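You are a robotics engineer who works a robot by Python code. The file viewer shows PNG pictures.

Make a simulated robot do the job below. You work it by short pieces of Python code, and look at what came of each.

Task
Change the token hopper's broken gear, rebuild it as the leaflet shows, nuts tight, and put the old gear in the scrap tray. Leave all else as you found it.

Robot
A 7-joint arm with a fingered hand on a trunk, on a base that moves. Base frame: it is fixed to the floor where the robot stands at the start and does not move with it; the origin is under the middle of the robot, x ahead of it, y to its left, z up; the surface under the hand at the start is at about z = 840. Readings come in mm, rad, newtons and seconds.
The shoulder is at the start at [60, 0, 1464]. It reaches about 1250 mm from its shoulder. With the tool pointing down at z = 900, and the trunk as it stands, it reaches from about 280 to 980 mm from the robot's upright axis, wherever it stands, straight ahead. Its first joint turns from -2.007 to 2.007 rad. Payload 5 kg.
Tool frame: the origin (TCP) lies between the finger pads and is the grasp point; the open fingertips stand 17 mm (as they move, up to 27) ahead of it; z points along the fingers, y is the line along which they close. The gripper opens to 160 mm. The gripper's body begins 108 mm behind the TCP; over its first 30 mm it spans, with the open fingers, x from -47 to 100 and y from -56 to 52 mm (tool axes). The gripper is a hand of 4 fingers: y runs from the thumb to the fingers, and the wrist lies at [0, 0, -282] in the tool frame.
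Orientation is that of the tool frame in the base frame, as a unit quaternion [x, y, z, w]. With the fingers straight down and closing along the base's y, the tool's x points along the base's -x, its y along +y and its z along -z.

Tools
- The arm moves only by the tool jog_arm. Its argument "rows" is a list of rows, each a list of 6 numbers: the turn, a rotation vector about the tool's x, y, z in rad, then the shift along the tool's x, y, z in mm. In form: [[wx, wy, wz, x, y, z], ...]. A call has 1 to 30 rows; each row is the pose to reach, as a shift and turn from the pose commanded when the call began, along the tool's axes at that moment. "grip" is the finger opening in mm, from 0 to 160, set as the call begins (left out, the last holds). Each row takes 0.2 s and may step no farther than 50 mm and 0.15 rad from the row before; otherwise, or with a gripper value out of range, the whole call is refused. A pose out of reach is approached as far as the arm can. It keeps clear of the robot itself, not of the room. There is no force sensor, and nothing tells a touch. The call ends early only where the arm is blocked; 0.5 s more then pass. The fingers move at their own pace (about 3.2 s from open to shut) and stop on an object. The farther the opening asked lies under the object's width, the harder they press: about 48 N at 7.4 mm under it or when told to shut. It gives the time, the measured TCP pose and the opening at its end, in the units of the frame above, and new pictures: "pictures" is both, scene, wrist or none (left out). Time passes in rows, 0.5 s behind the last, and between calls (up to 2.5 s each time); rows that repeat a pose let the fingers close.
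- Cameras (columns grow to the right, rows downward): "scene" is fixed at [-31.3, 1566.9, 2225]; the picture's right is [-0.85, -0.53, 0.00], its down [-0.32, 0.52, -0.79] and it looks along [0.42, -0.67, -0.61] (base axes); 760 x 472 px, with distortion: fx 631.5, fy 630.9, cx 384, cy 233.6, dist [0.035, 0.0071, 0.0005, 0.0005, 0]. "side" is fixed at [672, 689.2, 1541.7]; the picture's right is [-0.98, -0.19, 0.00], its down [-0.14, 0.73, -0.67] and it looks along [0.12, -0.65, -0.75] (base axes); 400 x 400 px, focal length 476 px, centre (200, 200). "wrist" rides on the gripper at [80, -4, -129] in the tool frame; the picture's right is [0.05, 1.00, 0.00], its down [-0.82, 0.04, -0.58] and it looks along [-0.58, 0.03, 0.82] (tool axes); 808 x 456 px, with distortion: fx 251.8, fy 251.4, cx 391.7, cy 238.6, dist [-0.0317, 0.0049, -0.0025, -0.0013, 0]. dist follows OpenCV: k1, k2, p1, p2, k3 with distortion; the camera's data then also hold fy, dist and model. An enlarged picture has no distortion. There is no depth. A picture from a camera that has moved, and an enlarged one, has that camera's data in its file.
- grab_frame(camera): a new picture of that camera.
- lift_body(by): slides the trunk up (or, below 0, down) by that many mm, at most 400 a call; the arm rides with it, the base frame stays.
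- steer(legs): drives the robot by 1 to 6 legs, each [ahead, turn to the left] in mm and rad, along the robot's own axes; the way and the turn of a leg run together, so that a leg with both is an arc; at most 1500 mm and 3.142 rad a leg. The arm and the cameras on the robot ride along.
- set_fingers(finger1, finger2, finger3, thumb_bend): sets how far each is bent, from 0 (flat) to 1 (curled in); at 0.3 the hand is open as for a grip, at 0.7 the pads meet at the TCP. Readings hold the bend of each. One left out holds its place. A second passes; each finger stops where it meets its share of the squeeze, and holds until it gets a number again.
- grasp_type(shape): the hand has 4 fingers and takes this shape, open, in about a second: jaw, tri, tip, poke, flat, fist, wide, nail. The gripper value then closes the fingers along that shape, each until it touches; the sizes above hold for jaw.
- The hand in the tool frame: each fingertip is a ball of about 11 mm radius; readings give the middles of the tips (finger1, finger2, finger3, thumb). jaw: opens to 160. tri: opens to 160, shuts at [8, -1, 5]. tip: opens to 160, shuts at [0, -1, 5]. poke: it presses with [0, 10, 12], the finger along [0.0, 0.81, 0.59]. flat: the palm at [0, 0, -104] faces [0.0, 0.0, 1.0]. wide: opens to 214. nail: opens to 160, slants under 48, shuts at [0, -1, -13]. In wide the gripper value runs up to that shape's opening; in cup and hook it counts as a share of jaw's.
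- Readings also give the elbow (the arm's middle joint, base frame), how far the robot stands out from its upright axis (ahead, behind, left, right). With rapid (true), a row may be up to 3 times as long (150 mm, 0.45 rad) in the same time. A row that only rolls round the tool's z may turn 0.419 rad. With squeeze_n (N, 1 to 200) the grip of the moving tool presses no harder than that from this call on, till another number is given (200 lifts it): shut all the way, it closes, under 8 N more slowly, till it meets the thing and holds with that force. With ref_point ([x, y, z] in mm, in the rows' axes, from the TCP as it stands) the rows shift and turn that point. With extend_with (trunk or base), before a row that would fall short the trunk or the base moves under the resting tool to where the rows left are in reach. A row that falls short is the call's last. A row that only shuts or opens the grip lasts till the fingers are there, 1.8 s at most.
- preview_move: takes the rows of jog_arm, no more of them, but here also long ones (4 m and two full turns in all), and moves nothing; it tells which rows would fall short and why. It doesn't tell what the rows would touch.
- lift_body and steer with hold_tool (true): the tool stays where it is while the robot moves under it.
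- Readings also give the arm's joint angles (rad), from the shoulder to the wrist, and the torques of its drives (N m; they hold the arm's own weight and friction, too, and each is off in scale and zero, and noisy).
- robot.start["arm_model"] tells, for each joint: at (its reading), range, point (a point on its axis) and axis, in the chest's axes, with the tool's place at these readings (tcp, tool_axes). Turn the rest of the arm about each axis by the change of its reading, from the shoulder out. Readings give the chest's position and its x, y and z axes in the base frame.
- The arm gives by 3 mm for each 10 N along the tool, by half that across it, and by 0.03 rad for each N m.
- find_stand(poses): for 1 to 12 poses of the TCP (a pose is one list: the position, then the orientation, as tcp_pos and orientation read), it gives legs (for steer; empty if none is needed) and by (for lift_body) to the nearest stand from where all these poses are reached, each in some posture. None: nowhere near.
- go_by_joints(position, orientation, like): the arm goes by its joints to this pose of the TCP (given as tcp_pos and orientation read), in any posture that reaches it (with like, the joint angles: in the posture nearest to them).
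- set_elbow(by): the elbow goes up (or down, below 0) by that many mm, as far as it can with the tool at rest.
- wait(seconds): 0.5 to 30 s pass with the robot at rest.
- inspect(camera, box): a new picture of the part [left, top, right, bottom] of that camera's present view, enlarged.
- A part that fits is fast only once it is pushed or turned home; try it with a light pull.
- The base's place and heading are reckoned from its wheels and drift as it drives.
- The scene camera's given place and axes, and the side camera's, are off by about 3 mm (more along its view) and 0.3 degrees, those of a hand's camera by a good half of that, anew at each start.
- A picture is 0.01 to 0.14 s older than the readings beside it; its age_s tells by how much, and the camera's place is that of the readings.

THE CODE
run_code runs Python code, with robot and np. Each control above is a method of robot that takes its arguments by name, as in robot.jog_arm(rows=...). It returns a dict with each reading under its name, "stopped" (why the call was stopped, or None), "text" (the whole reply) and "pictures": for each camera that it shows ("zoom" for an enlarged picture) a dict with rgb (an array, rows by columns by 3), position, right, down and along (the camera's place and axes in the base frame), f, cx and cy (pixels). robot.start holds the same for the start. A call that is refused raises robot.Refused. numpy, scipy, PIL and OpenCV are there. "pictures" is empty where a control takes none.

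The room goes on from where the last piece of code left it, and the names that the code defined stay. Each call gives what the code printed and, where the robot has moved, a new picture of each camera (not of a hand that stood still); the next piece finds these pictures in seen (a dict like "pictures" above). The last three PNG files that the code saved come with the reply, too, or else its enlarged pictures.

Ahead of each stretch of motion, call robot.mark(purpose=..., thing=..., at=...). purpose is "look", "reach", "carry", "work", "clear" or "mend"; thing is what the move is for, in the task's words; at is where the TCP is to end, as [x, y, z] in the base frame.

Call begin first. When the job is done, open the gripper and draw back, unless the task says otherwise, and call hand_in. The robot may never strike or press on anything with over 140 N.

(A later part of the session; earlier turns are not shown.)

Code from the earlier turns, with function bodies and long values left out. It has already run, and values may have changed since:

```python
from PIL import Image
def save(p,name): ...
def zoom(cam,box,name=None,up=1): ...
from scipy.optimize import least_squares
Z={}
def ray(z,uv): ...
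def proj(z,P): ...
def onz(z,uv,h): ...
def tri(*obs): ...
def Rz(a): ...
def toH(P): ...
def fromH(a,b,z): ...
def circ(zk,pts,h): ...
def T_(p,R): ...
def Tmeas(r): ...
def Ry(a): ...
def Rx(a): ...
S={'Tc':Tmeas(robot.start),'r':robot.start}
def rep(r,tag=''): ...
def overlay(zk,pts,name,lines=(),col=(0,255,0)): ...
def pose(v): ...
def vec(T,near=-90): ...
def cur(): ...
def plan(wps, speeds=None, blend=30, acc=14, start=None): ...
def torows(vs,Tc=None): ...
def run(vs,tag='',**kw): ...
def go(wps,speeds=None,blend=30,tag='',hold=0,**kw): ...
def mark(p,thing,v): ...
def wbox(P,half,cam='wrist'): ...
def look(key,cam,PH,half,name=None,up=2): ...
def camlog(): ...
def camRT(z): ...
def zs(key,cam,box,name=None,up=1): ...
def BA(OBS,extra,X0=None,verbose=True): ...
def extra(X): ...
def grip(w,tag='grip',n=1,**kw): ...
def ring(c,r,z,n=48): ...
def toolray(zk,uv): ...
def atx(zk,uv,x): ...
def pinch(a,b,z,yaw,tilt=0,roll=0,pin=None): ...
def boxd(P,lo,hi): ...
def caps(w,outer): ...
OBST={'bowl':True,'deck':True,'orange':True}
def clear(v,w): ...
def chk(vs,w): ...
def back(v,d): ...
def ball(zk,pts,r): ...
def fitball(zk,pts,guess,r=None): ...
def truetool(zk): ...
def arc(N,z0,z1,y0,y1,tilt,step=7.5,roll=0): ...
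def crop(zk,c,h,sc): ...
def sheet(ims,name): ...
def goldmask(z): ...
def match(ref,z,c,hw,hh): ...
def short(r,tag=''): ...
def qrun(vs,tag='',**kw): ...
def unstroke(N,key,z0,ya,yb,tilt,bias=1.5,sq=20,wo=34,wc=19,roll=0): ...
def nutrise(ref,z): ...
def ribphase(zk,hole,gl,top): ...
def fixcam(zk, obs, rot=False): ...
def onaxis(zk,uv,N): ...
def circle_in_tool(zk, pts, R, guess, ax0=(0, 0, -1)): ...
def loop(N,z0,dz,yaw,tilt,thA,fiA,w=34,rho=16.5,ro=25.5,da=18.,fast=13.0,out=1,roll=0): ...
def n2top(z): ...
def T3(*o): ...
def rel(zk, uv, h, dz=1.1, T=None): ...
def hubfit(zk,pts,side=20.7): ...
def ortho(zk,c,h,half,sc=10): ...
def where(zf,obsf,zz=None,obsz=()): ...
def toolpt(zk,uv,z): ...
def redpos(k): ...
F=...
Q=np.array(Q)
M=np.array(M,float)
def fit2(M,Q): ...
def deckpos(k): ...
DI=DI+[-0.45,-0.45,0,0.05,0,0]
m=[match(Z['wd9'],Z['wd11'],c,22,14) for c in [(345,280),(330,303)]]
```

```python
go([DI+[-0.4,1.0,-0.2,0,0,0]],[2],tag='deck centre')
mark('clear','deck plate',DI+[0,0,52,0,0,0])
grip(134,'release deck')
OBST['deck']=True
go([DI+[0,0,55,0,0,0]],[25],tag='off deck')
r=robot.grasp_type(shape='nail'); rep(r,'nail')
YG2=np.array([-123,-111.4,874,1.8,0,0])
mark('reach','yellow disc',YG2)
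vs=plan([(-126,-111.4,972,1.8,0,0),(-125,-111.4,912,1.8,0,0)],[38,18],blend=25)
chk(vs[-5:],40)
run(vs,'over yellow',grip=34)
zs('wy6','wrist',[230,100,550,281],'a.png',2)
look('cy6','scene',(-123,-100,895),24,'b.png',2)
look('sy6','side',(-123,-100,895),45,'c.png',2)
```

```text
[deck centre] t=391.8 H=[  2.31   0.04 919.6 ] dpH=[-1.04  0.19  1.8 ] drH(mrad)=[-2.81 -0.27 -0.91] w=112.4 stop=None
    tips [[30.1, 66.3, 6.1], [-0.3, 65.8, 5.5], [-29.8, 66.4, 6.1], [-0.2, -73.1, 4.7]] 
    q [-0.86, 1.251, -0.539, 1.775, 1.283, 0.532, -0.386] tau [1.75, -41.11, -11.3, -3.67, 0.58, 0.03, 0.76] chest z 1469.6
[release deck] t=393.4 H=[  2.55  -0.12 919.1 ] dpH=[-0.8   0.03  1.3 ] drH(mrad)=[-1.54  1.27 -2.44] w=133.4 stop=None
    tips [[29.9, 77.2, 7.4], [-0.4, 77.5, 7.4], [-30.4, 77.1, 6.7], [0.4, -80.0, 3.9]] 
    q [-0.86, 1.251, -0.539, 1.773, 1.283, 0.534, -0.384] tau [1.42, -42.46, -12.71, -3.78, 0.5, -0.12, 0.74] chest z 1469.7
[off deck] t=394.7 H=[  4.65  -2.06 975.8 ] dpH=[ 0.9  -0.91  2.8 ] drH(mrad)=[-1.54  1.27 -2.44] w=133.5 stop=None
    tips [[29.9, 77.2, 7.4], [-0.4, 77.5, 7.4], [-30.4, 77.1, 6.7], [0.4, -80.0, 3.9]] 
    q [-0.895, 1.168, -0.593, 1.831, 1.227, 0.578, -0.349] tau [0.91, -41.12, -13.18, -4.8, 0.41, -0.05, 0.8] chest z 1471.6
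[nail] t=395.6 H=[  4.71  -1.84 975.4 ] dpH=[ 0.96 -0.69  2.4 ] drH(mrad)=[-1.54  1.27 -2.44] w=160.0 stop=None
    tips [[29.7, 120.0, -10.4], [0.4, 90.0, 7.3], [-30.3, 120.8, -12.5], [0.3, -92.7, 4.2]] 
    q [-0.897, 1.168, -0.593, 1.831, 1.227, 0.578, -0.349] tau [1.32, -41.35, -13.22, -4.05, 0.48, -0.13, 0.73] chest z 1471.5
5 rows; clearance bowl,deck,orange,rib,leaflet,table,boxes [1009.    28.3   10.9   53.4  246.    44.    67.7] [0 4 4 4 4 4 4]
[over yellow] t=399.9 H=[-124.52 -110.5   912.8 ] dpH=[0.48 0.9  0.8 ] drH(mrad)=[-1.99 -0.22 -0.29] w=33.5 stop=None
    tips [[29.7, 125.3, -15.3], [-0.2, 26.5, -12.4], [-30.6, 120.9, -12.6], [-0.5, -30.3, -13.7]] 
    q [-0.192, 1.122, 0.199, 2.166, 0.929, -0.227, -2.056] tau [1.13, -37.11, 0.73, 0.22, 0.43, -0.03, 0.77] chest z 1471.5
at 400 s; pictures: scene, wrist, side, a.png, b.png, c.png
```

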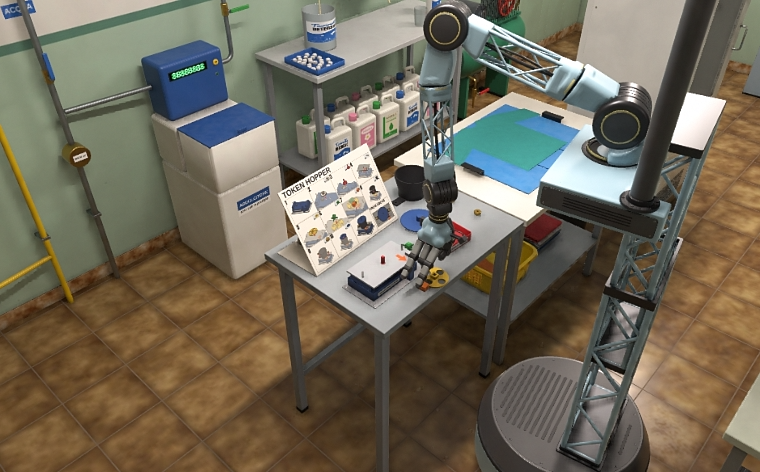

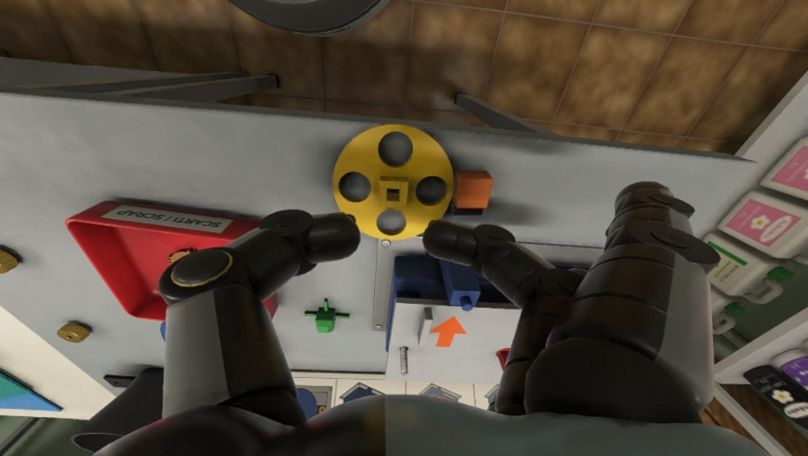

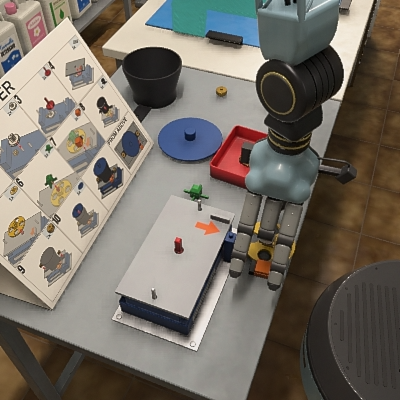

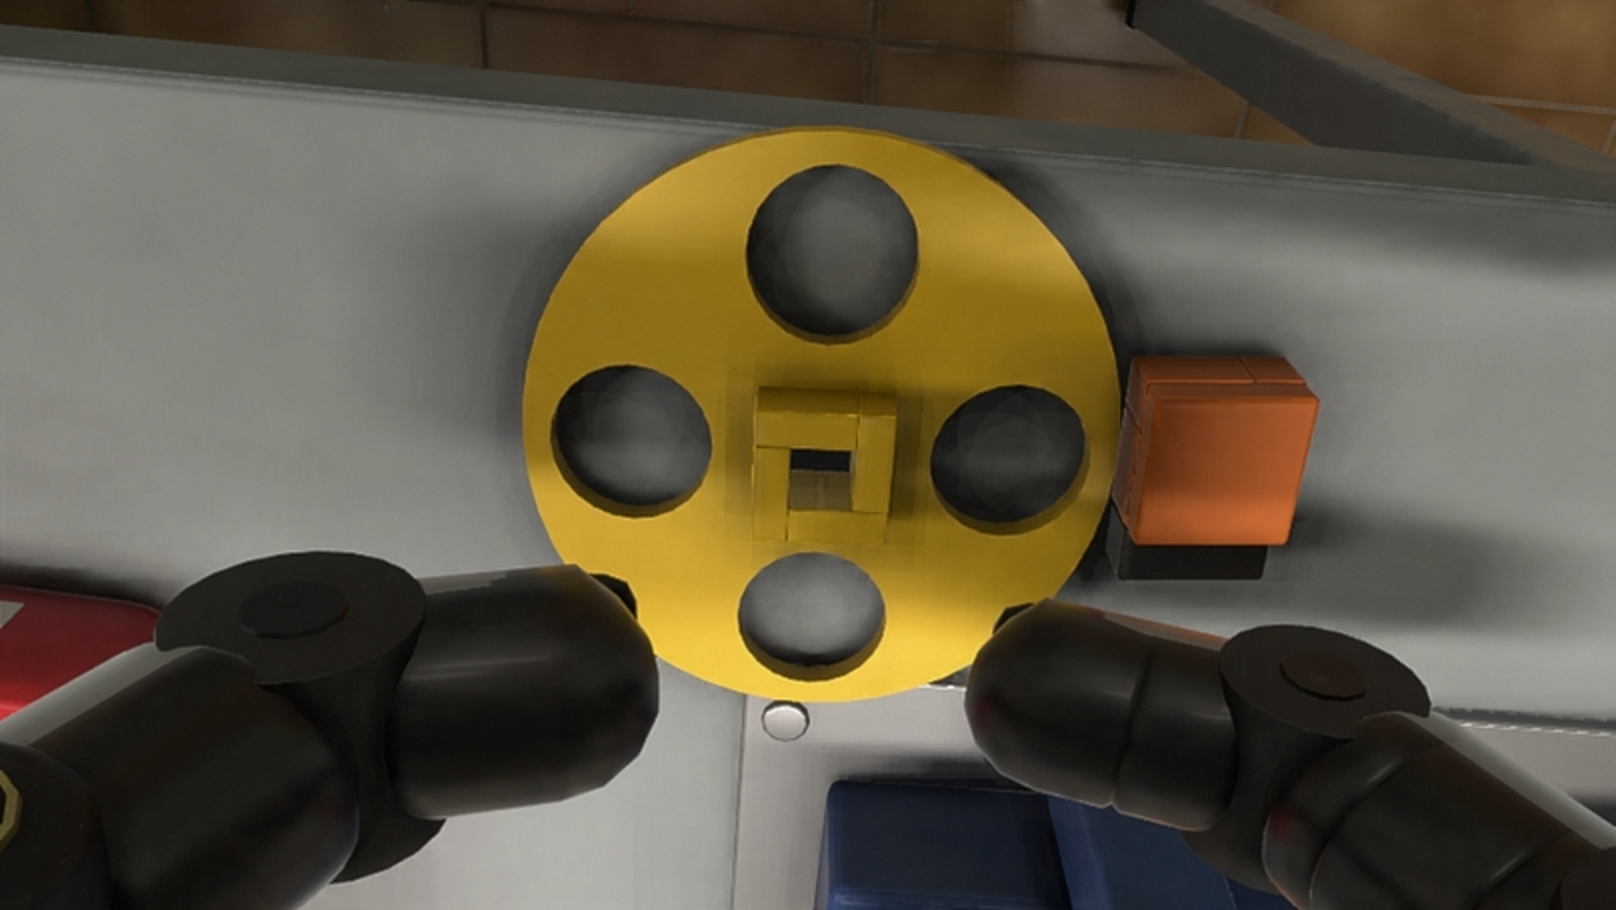

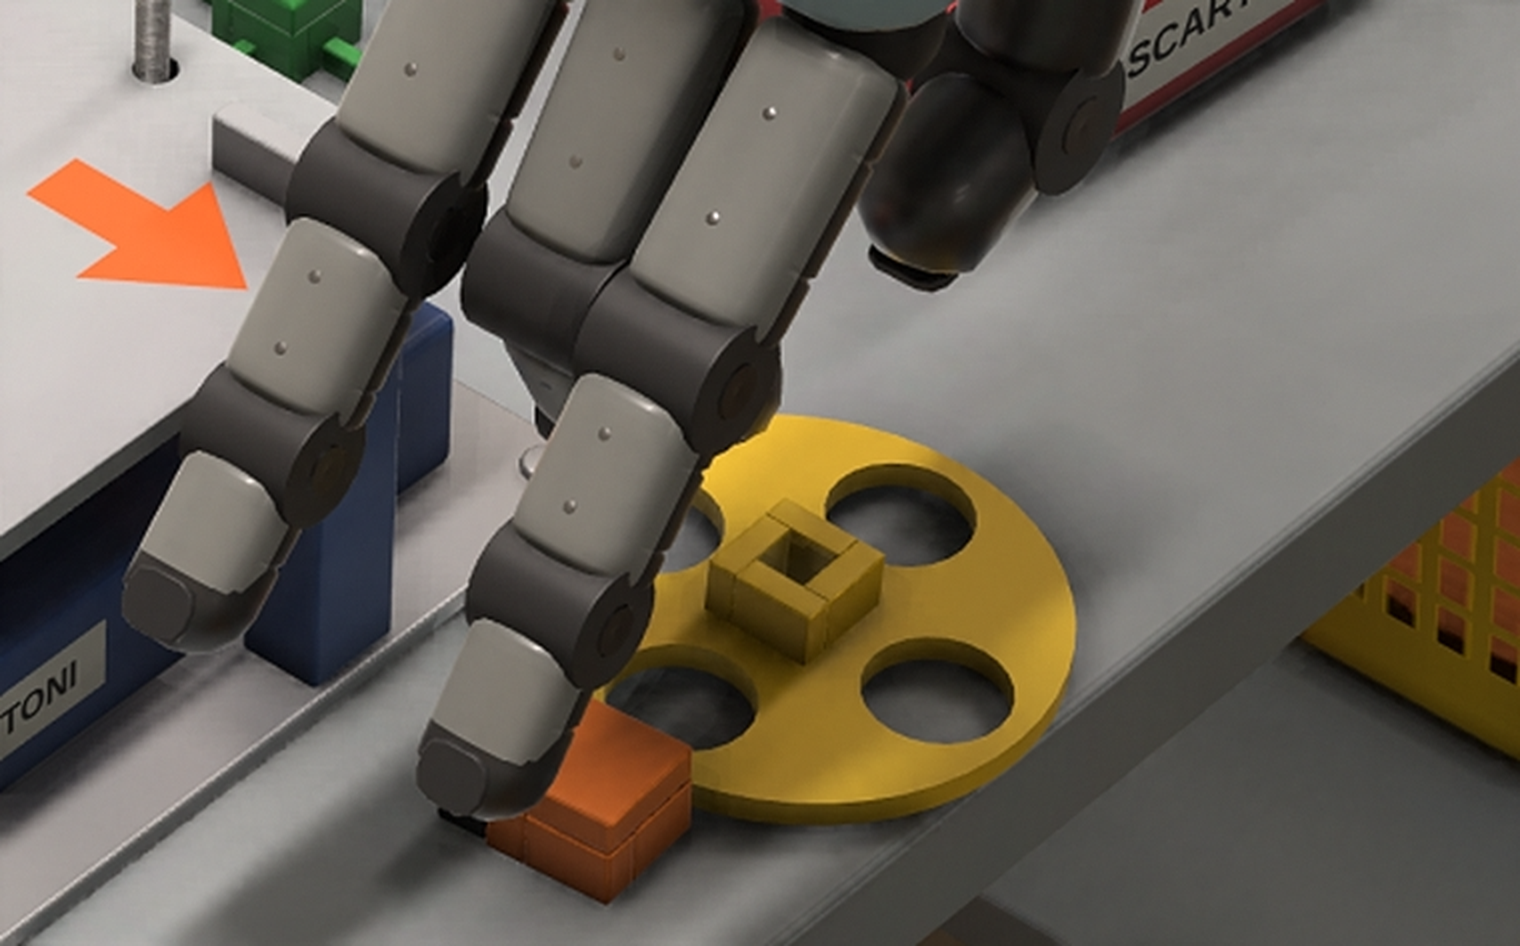

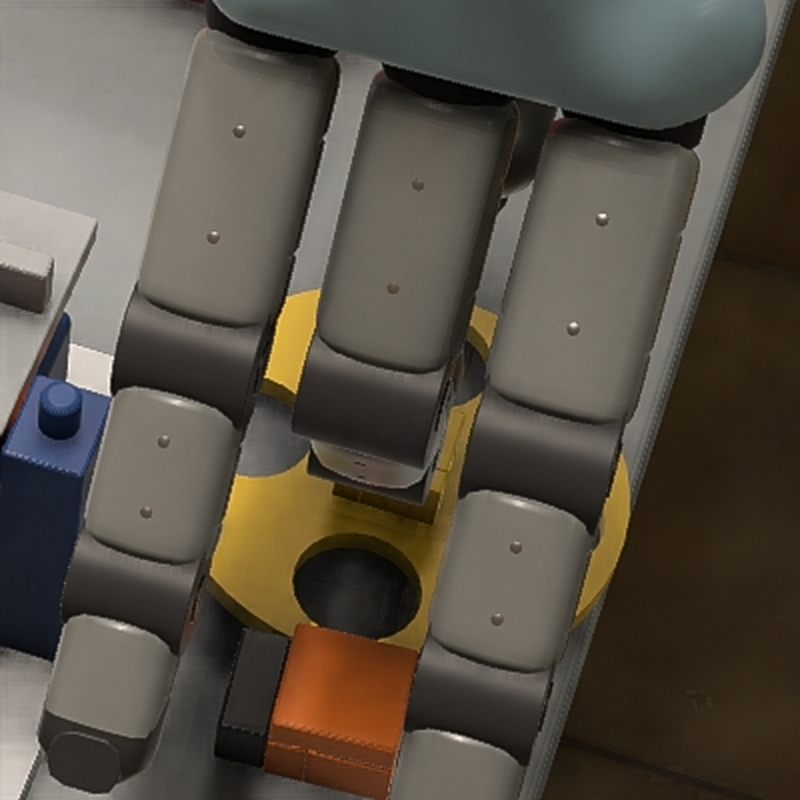

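```python
def enh(im,g=0.55): 
    a=np.asarray(im).astype(float)/255; return Image.fromarray((255*a**g).astype(np.uint8))
sheet([enh(crop('wy3',(820,720),110,3.5)),enh(crop('wy4',(820,720),110,3.5))],'a.png')
sheet([enh(crop('wi2',(840,720),110,3.5)),enh(crop('wg6',(820,720),110,3.5))],'b.png')
sheet([enh(crop('sy2',(385,410),70,5.5)),enh(crop('sy3',(385,330),70,5.5))],'c.png')
```

```text
at 400 s; pictures: a.png, b.png, c.png
```

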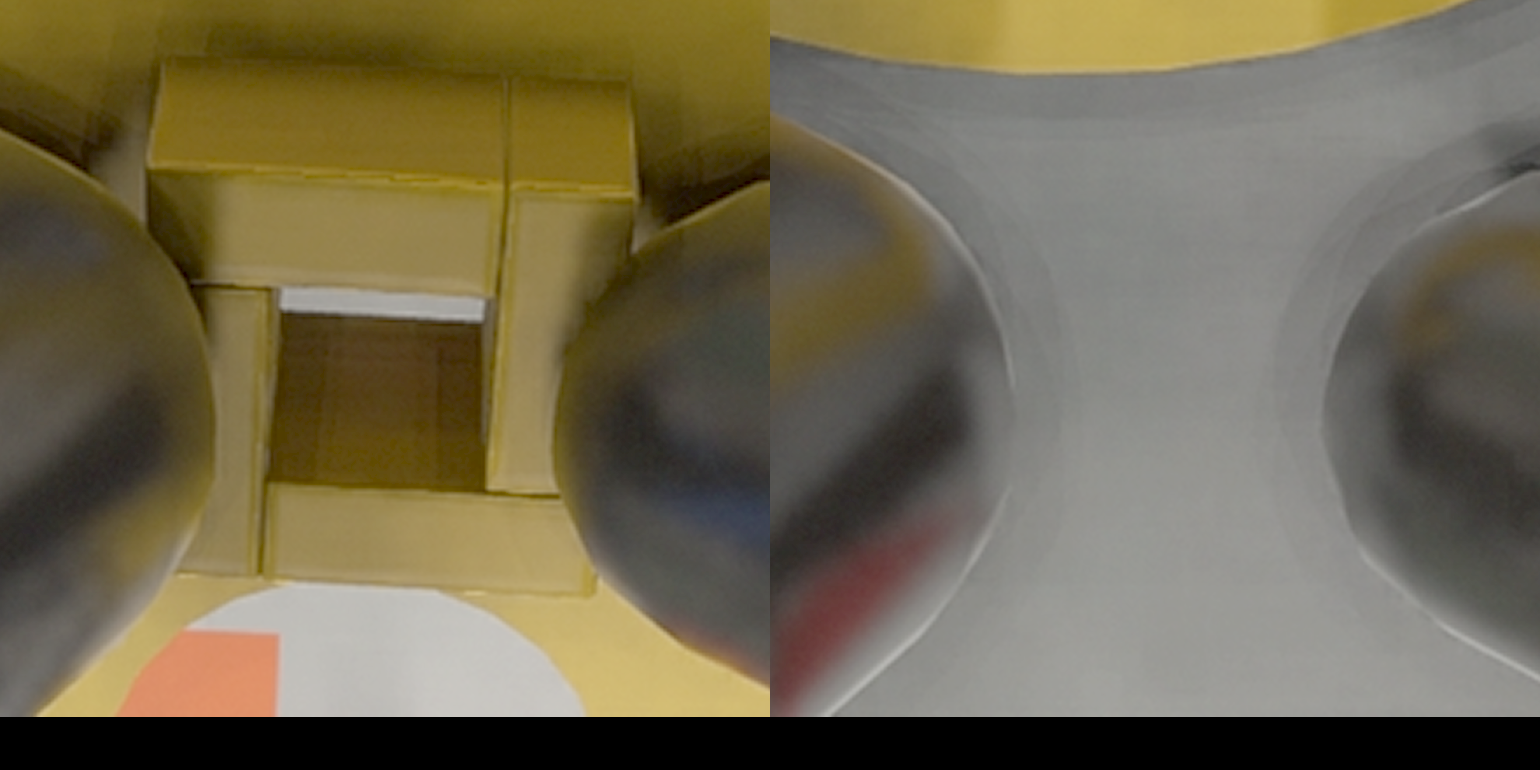

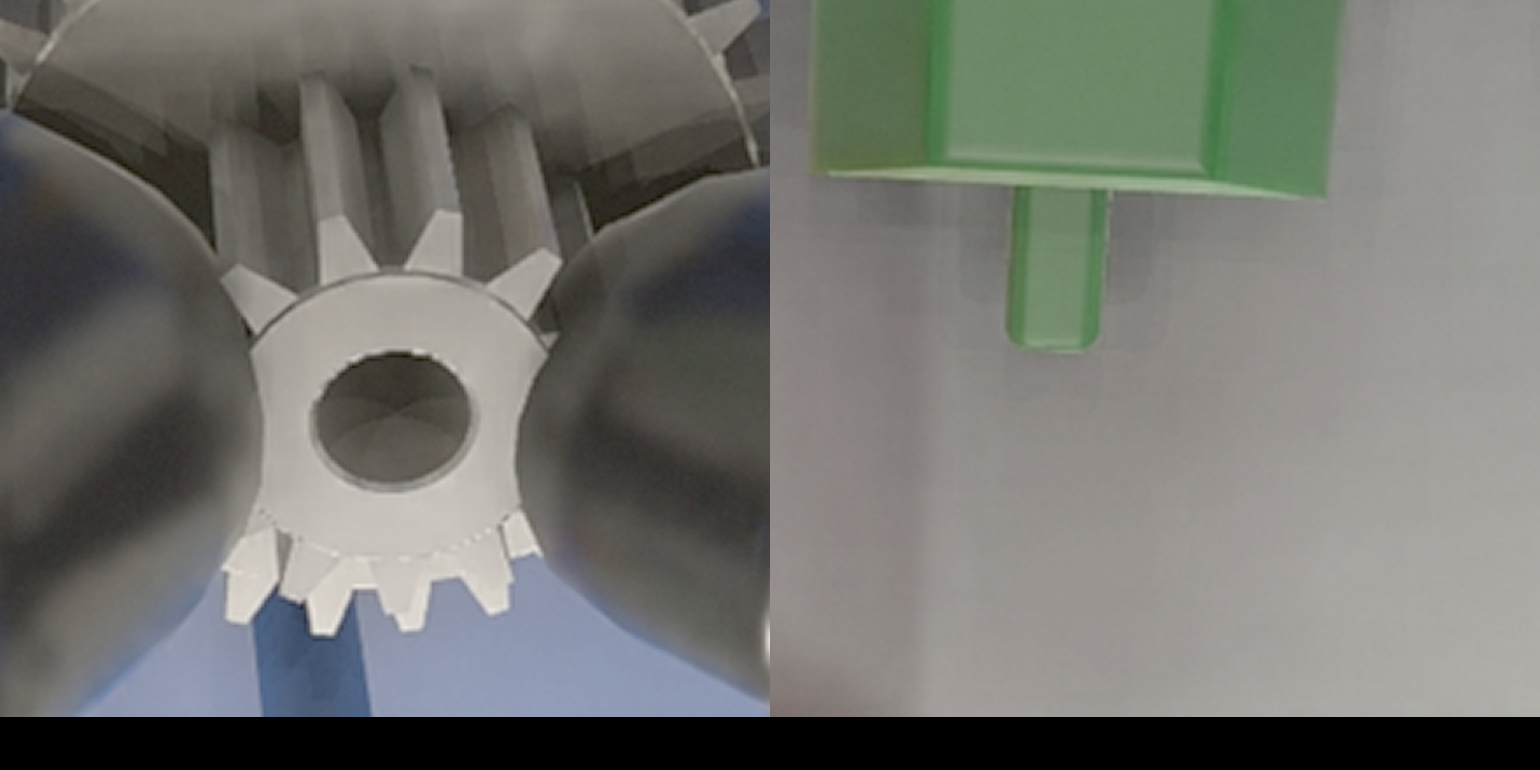

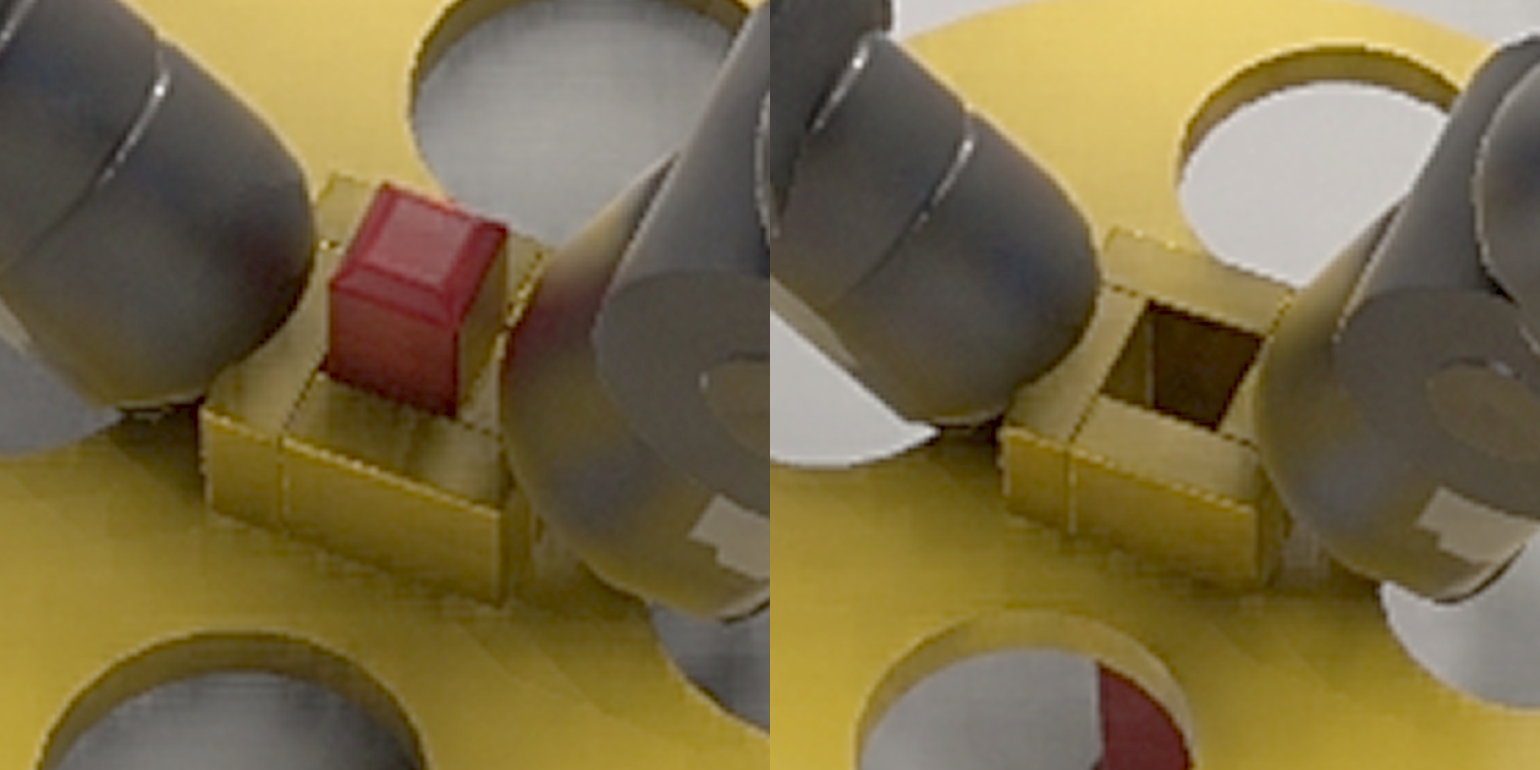

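```python
def intool(zk,P): T=truetool(zk); return np.round((P-T[:3,3])@T[:3,:3],1)
sheet([enh(crop('cy5',(905,450),50,7)),enh(crop('sy5',(510,175),62,5.65))],'a.png')
sheet([enh(crop('ci1',(760,400),135,2.6)),enh(crop('si1',(600,530),95,3.7))],'b.png')
sheet([enh(crop('cr5',(780,370),90,3.9)),enh(crop('cr10',(810,300),90,3.9))],'c.png')
print(vec(truetool('wy5')),vec(truetool('wi1f')))
```

```text
[-114.23 -169.34  873.48  -90.11   -0.03    0.18] [ -1.    33.84 936.71 -89.99   0.1   -4.83]
at 400 s; pictures: a.png, b.png, c.png
```

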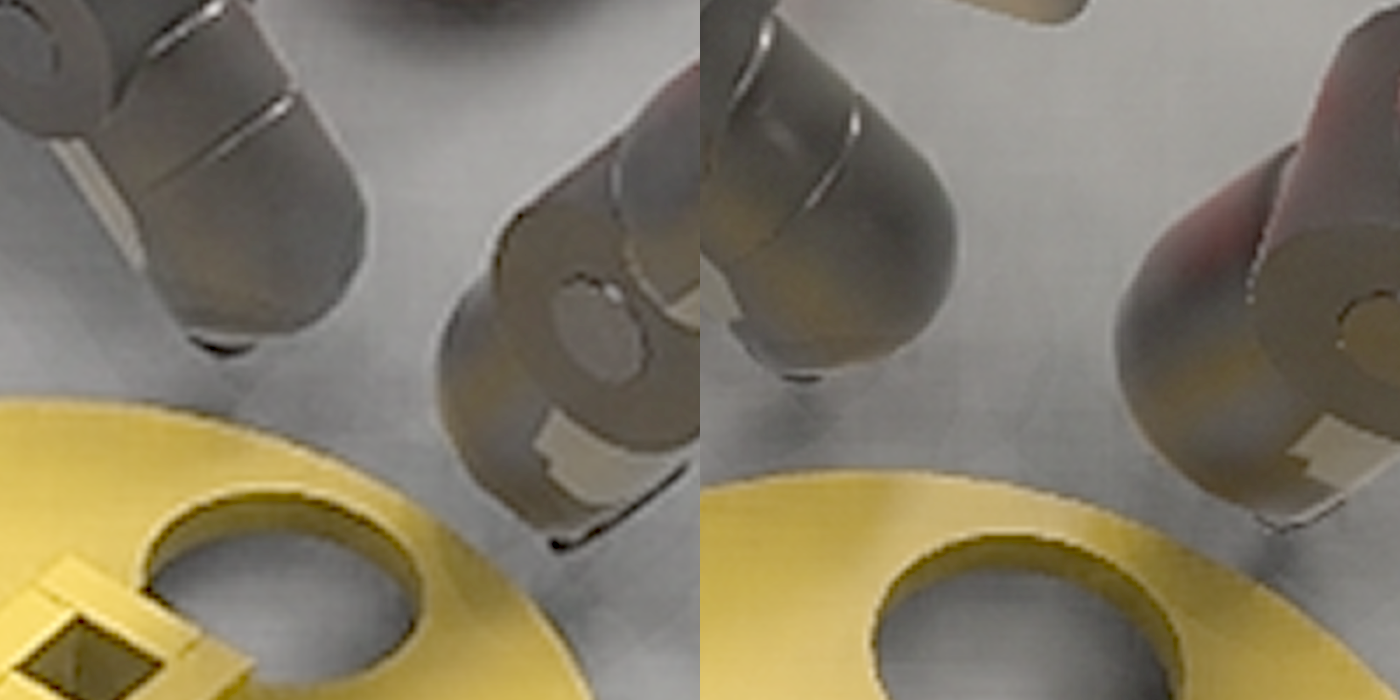

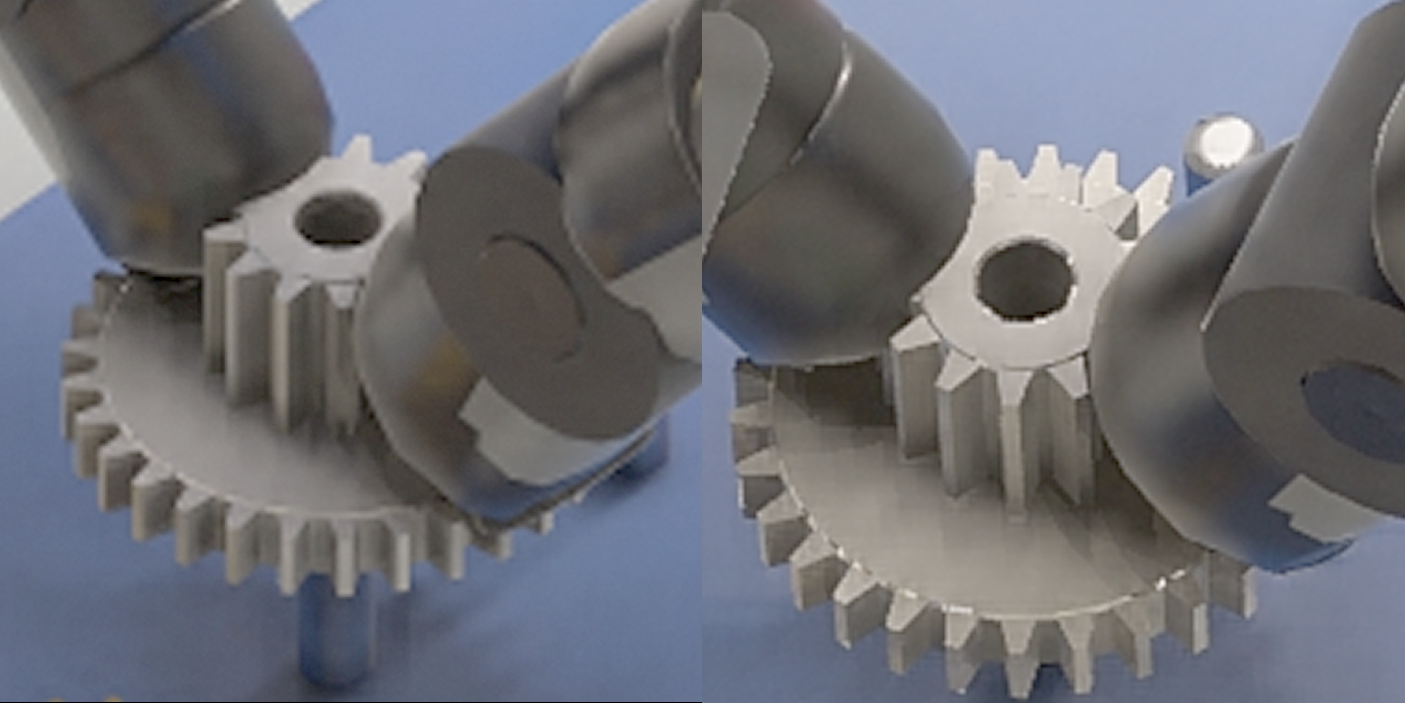

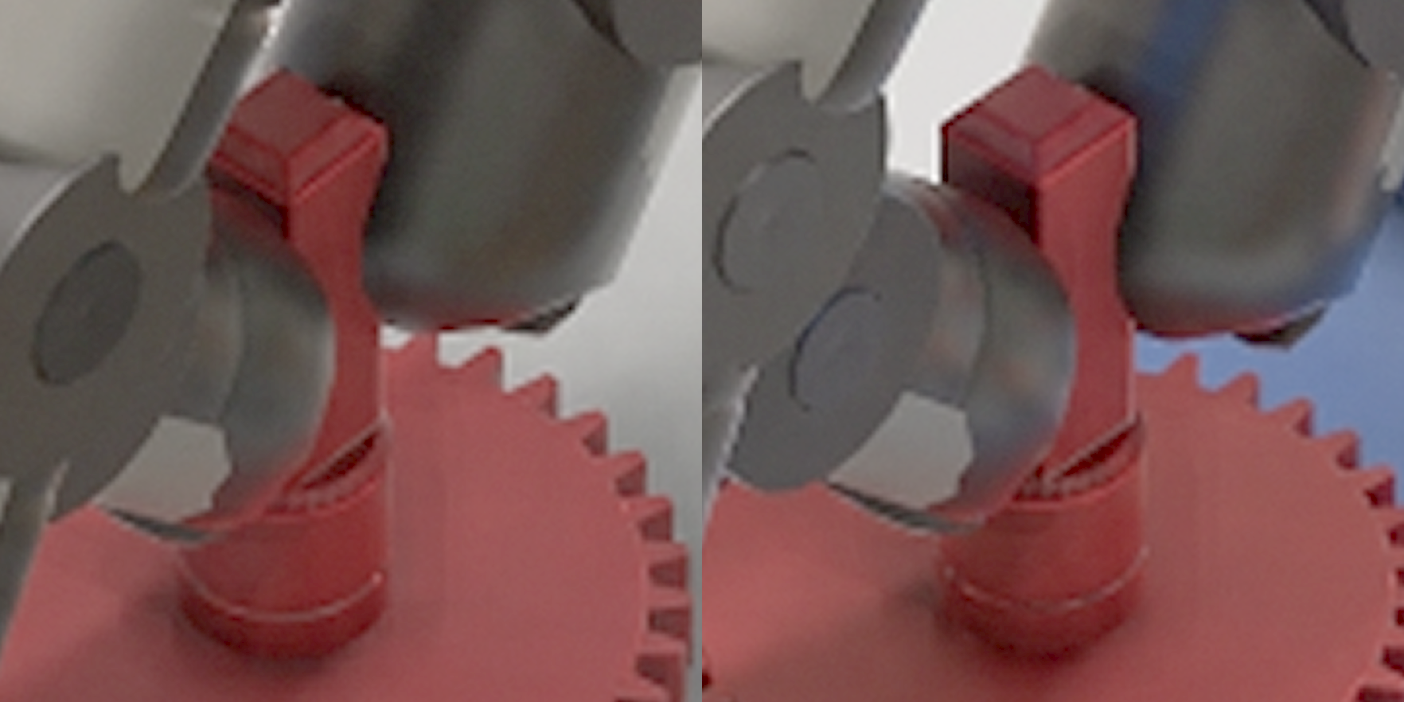

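```python
def uncrop(zk,c,h,sc,p): up=Z[zk]['up']; return np.array(c)+(np.array(p,float)-h*sc)/sc*up
for n,pc,ps in [('finger',(222,353),(103,380)),('thumb',(560,546),(580,530))]:
    P_,e=tri(('cy5',uncrop('cy5',(905,450),50,7,pc)),('sy5',uncrop('sy5',(510,175),62,5.65,ps))); print(n,intool('wy5',P_),e.round(1))
P_,e=tri(('ci1',uncrop('ci1',(760,400),135,2.6,(492,535))),('si1',uncrop('si1',(600,530),95,3.7,(590,571)))); print('thumb held',intool('wi1f',P_),e.round(1))
# silhouettes -> ball centres
def ballfit(obs):
    R_=[ray(k,p) for k,p in obs]
    def res(x): return [np.linalg.norm(np.cross(x[:3]-p,d))-x[3] for p,d in R_]
    return res
fo=[('wy4',p) for p in [(917,745),(925,690),(960,640),(935,805),(975,845)]]+[('cy5',uncrop('cy5',(905,450),50,7,p)) for p in [(368,225),(355,285),(315,325),(260,336)]]+[('sy5',uncrop('sy5',(510,175),62,5.65,p)) for p in [(259,245),(240,310),(190,358),(130,373)]]
to=[('wy4',p) for p in [(740,735),(728,675),(690,615),(725,790),(690,845)]]+[('cy5',uncrop('cy5',(905,450),50,7,p)) for p in [(436,385),(450,450),(490,505)]]+[('sy5',uncrop('sy5',(510,175),62,5.65,p)) for p in [(415,345),(432,420),(490,490)]]
Z['wy4']['st']=Z['wy5']['st']
T=truetool('wy5')
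for n,o,g in [('finger',fo,(0,17,5)),('thumb',to,(0,-19,3))]:
    s=least_squares(ballfit(o),np.r_[T[:3,:3]@g+T[:3,3],11]); print(n,intool('wy5',s.x[:3]),s.x[3].round(1),np.abs(s.fun).max().round(2))
```

```text
finger [ 5.6 17.6 16.5] [0.2 0.2]
thumb [  8.8 -23.4  13.7] [0.4 0.4]
thumb held [  8.  -21.8  15.1] [0. 0.]
finger [ 1.7 17.7  3.5] 10.5 0.36
thumb [  1.3 -19.8   1.8] 13.2 0.31
at 400 s; pictures: none, as the robot has not moved
```

```python
rim=[(523,410),(545,295),(620,195),(720,142),(830,127),(950,148),(1050,215),(1108,320),(1120,420),(1100,530),(1040,595),(930,683),(820,703),(700,683),(560,560)]
c,ax,e=circle_in_tool('wy6',rim,46.65,(0,0,55),); print(c,ax,e)
hb=hubfit('wy6',[(757,408),(895,416),(753,538),(885,545)]); print(hb)
Tc=S['Tc']; hubH=toH(Tc[:3,:3]@np.array([c[0],c[1],c[2]])+Tc[:3,3]); print('disc top centre in cmd frame',hubH)
g=rel('wy6',(822,478),868.6,dz=868.6-(hubH[2]+10.4)); print('hub top',g)
r=robot.grasp_type(shape='tip'); rep(r,'tip')
YG2=pinch(g[0],g[1],hubH[2]+10.4,1.8,-3.2,0,pin=(0.6,-0.3,3.3)); print(YG2)
mark('reach','yellow disc',YG2)
vs=[S and cur()]*0+plan([YG2+[0,0,14,0,0,0]],[2.2],acc=2); print(len(vs)); chk([YG2],32); chk([YG2],18)
run(vs,'near yellow',grip=31)
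zs('wy7','wrist',[290,130,490,243],'a.png',2)
```

```text
[ 0.46  1.32 52.57] [ 0.07  0.05 -1.  ] 1.5017690682769995
(array([-1.48,  1.17, 45.98]), array([-1.3, -4.6, -0.2]), np.float64(0.24))
disc top centre in cmd frame [-125.5  -110.1   859.43]
hub top [-125.42 -110.43  868.6 ]
[tip] t=400.8 H=[-124.22 -109.94  912.9 ] dpH=[0.78 1.46 0.9 ] drH(mrad)=[-1.99 -0.22  1.71] w=159.8 stop=None
    tips [[29.7, 125.3, -15.3], [-0.9, 90.4, 5.7], [-30.6, 120.9, -12.6], [0.0, -88.9, 5.2]] 
    q [-0.192, 1.122, 0.201, 2.164, 0.929, -0.227, -2.056] tau [1.36, -37.37, 0.67, 0.75, 0.5, 0.02, 0.74] chest z 1471.5
[-125.02 -110.12  873.16    1.8    -3.2     0.  ]
12
1 rows; clearance bowl,deck,orange,rib,leaflet,table,boxes [1009.    28.4    5.5   43.2  226.4    3.5   51.6] [0 0 0 0 0 0 0]
1 rows; clearance bowl,deck,orange,rib,leaflet,table,boxes [1009.    28.4    5.5   43.2  226.4    3.5   53.7] [0 0 0 0 0 0 0]
[near yellow] t=403.7 H=[-125.55 -111.    888.5 ] dpH=[-0.53 -0.88  1.34] drH(mrad)=[-1.82  1.51 -0.34] w=32.7 stop=None
    tips [[30.3, 124.3, -14.3], [0.1, 24.7, 5.9], [-30.3, 119.6, -10.5], [0.0, -29.9, 3.4]] 
    q [-0.124, 1.201, 0.281, 2.155, 0.864, -0.377, -2.033] tau [1.74, -37.26, 2.29, 1.64, 0.3, -0.19, 0.8] chest z 1474.1
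at 404 s; pictures: scene, wrist, side, a.png
```

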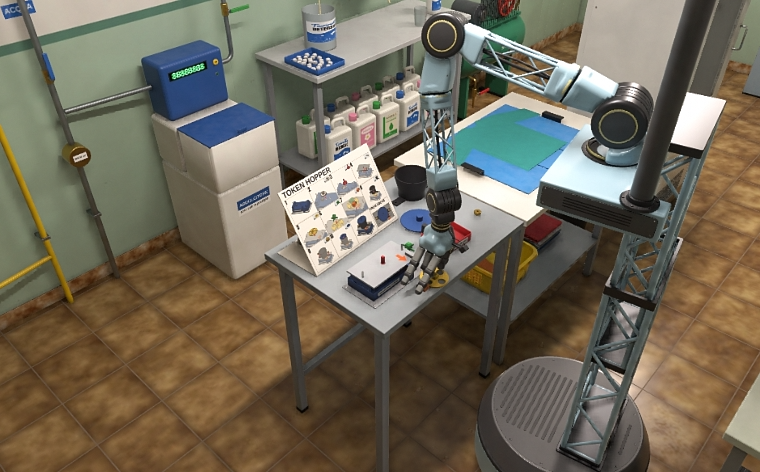

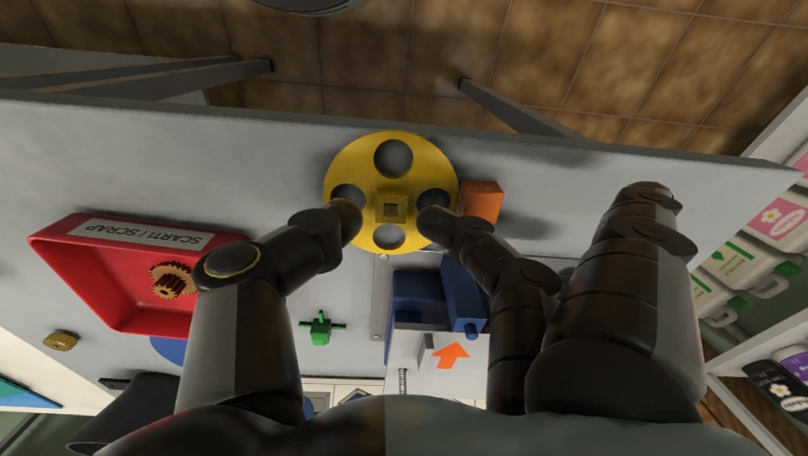

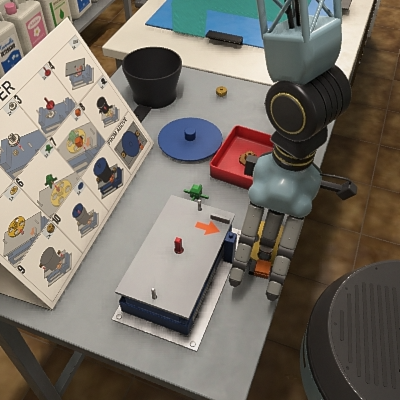

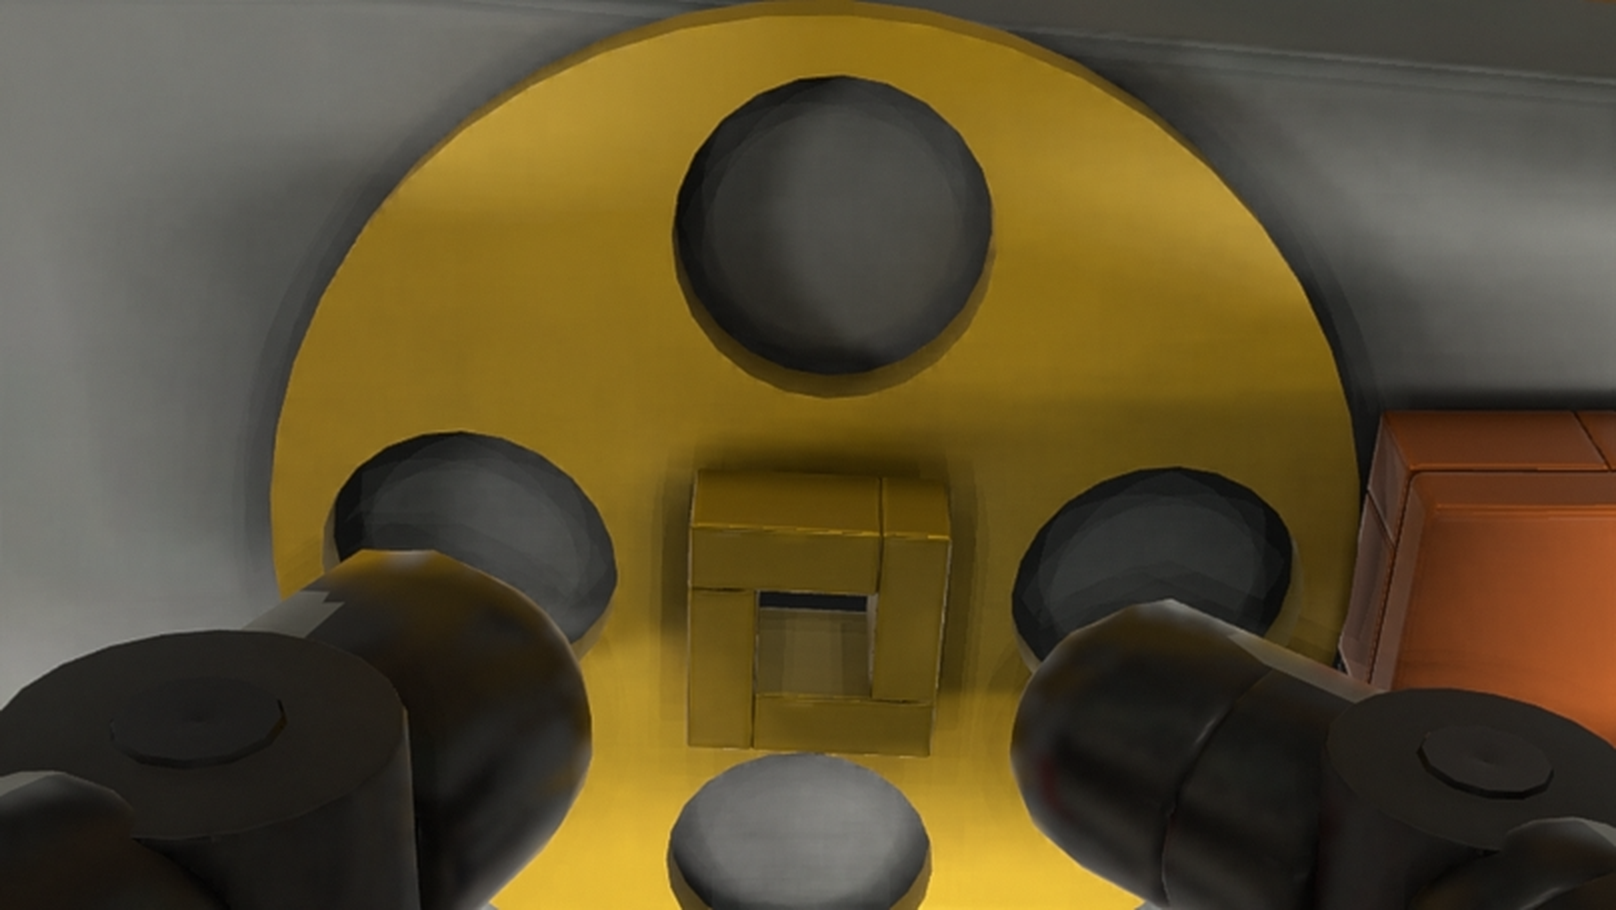

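```python
hb=hubfit('wy7',[(691,526),(951,538),(688,744),(930,755)]); print(hb)
rim=[(271,500),(290,370),(370,222),(500,100),(650,36),(820,13),(980,38),(1120,110),(1260,240),(1340,370),(1359,500)]
c,ax,e=circle_in_tool('wy7',rim,46.65,(0,0,30)); print(c,ax,e)
hz=(hb[0][2]+c[2]-10.45)/2; hx=(hb[0][0]+c[0])/2; hy=(hb[0][1]+c[1])/2; print(hx,hy,hz)
T=S['Tc']@T_(np.array([hx-1.2,hy+0.6,hz-3.2]),np.eye(3)); YG2=vec(T,0); print(YG2)
go([YG2],[7],tag='at yellow')
zs('wy8','wrist',[290,130,490,243],'a.png',2)
```

```text
(array([ 0.35, -0.66, 18.41]), array([-0.3,  1.7, -0.1]), np.float64(0.09))
[ 0.38 -1.05 27.55] [ 0.03 -0.05 -1.  ] 0.4287286530629686
0.3625116612864817 -0.8566912883180966 17.756117750632235
[-123.36 -110.33  872.67    1.8    -3.2     0.  ]
[at yellow] t=404.6 H=[-122.21 -110.37  872.8 ] dpH=[ 1.16 -0.04  0.13] drH(mrad)=[-3.86  1.28  1.6 ] w=30.2 stop=None
    tips [[29.7, 123.6, -13.1], [0.4, 26.4, 7.5], [-29.3, 124.2, -15.0], [-0.4, -28.1, 4.5]] 
    q [-0.124, 1.234, 0.276, 2.128, 0.848, -0.38, -2.026] tau [1.27, -37.69, 2.02, 1.79, 0.41, -0.06, 0.76] chest z 1474.1
at 405 s; pictures: scene, wrist, side, a.png
```

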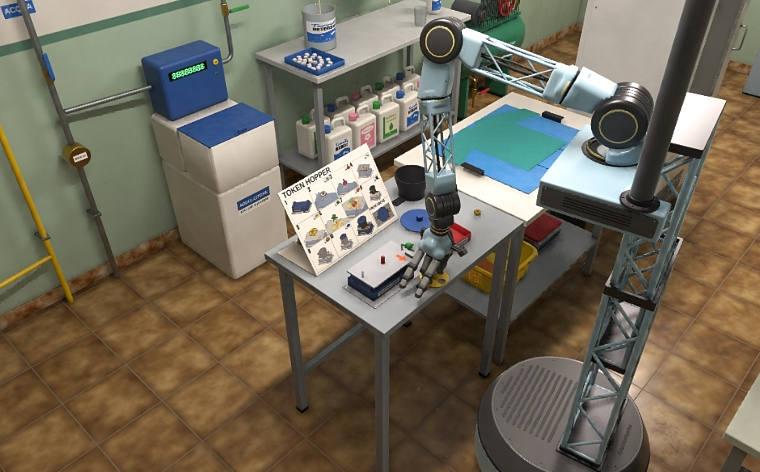

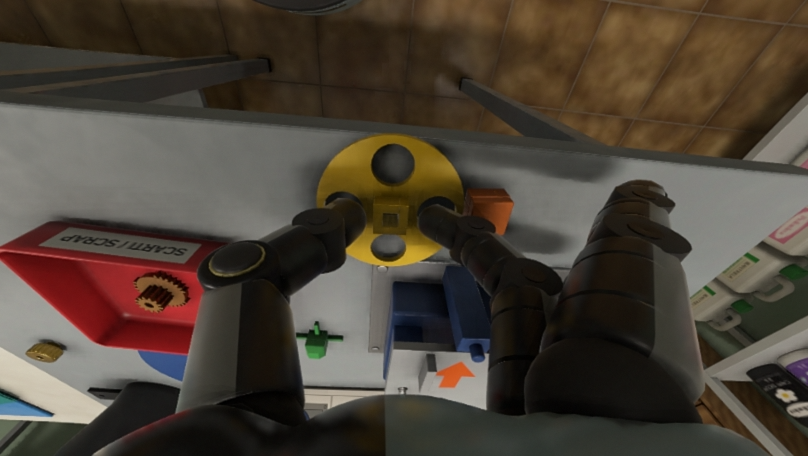

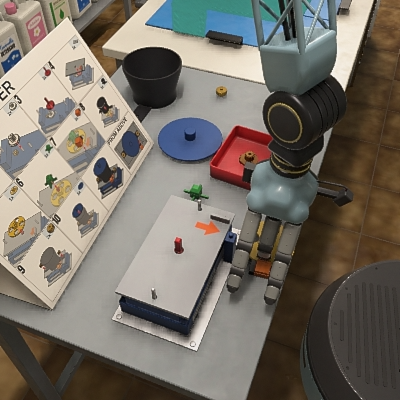

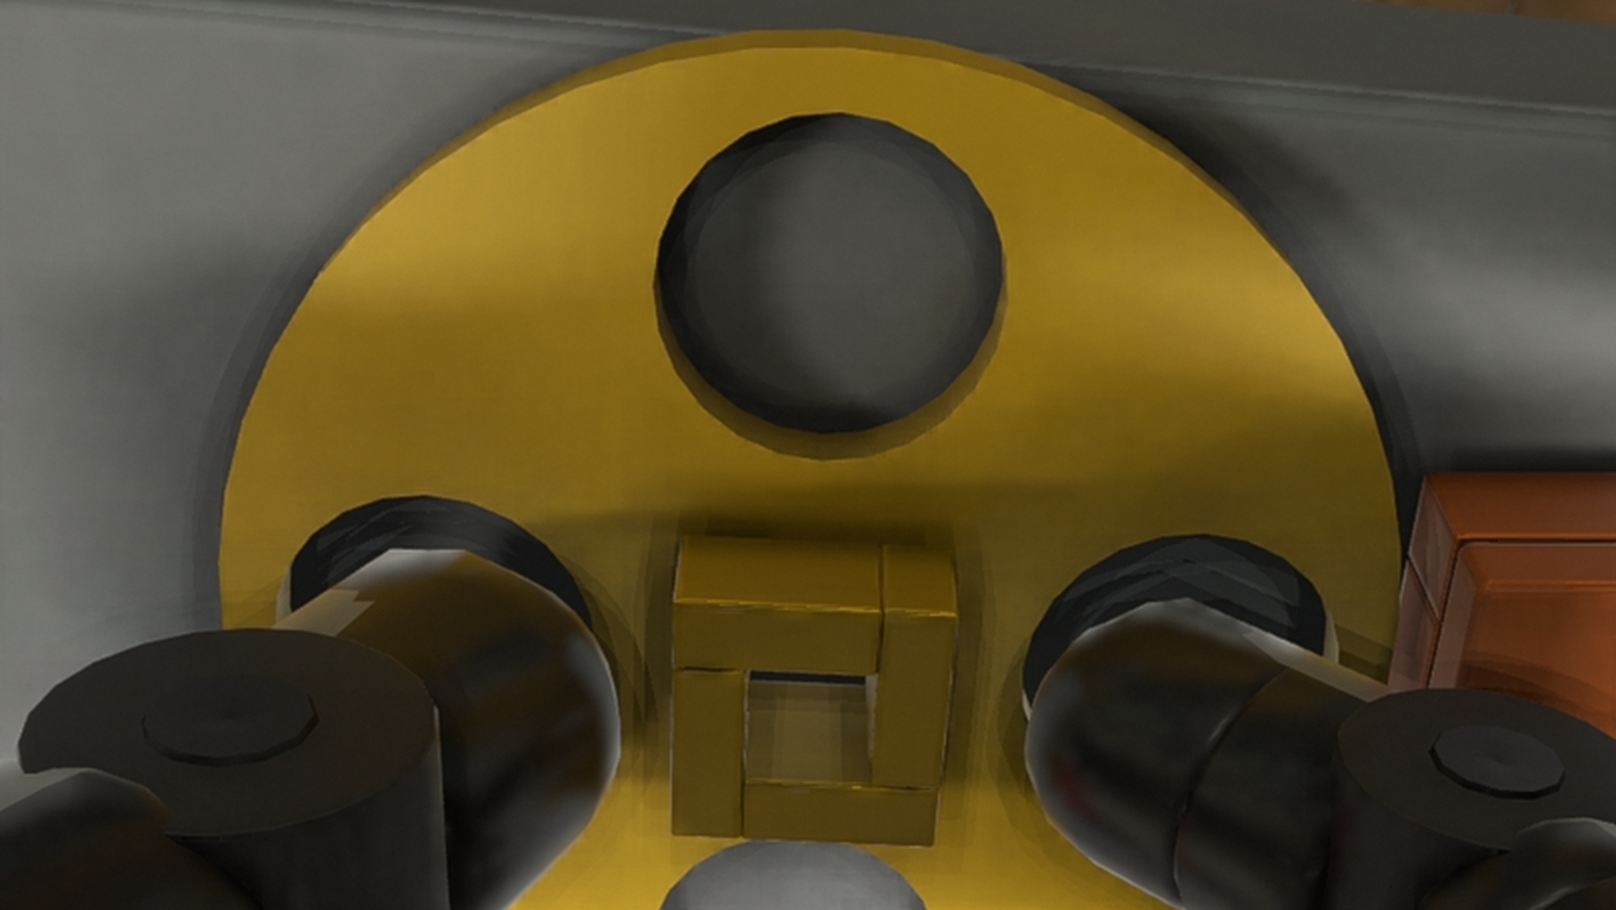

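```python
print(hubfit('wy8',[(675,600),(958,615),(672,833),(935,845)]))
print(circle_in_tool('wy8',[(219,570),(240,425),(320,275),(450,155),(600,80),(810,47),(1000,72),(1150,143),(1290,270),(1375,410),(1401,560)],46.65,(0,0,14)))
grip(0,'pinch yellow',squeeze_n=12)
zs('wy9','wrist',[290,130,490,243],'a.png',2)
YI=np.array([0.3,1.9,937.0,-90,0,0])
mark('carry','yellow disc',YI)
go([YG2+[0,0,12,0,0,0]],[3],tag='yellow test lift')
zs('wy10','wrist',[290,130,490,243],'b.png',2)
print([match(Z['wy9'],Z['wy10'],c,30,16) for c in [(420,295),(415,60),(415,225)]])
```

```text
(array([ 1.62, -1.09,  2.94]), array([-0.5,  1.1, -0. ]), np.float64(0.06))
(array([ 1.85, -1.11, 13.19]), array([-0.01, -0.  , -1.  ]), np.float64(0.19109795626694392))
[pinch yellow] t=406.1 H=[-121.73 -110.18  873.6 ] dpH=[1.63 0.15 0.93] drH(mrad)=[-1.87  1.5   1.65] w=16.0 stop=None
    tips [[30.3, 108.3, -1.3], [-0.4, 18.3, 5.7], [-30.1, 112.6, -4.1], [-0.3, -21.8, 3.6]] 
    q [-0.122, 1.232, 0.278, 2.129, 0.845, -0.38, -2.026] tau [2.13, -37.26, 2.26, 1.73, 0.32, -0.14, 0.76] chest z 1474.1
[yellow test lift] t=407.5 H=[-123.04 -109.71  885.3 ] dpH=[0.32 0.61 0.63] drH(mrad)=[-1.87  1.5   1.65] w=15.6 stop=None
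    tips [[29.5, 106.3, -0.2], [0.0, 19.2, 7.6], [-30.2, 94.7, 4.6], [-0.3, -20.2, 4.0]] 
    q [-0.127, 1.206, 0.274, 2.149, 0.853, -0.372, -2.023] tau [1.06, -36.78, 1.57, 0.82, 0.49, -0.06, 0.73] chest z 1474.1
[(array([ 2., -1.]), 0.8813484311103821), (array([1., 0.]), 0.9724517464637756), (array([1., 0.]), 0.9505233764648438)]
at 408 s; pictures: scene, wrist, side, a.png, b.png
```

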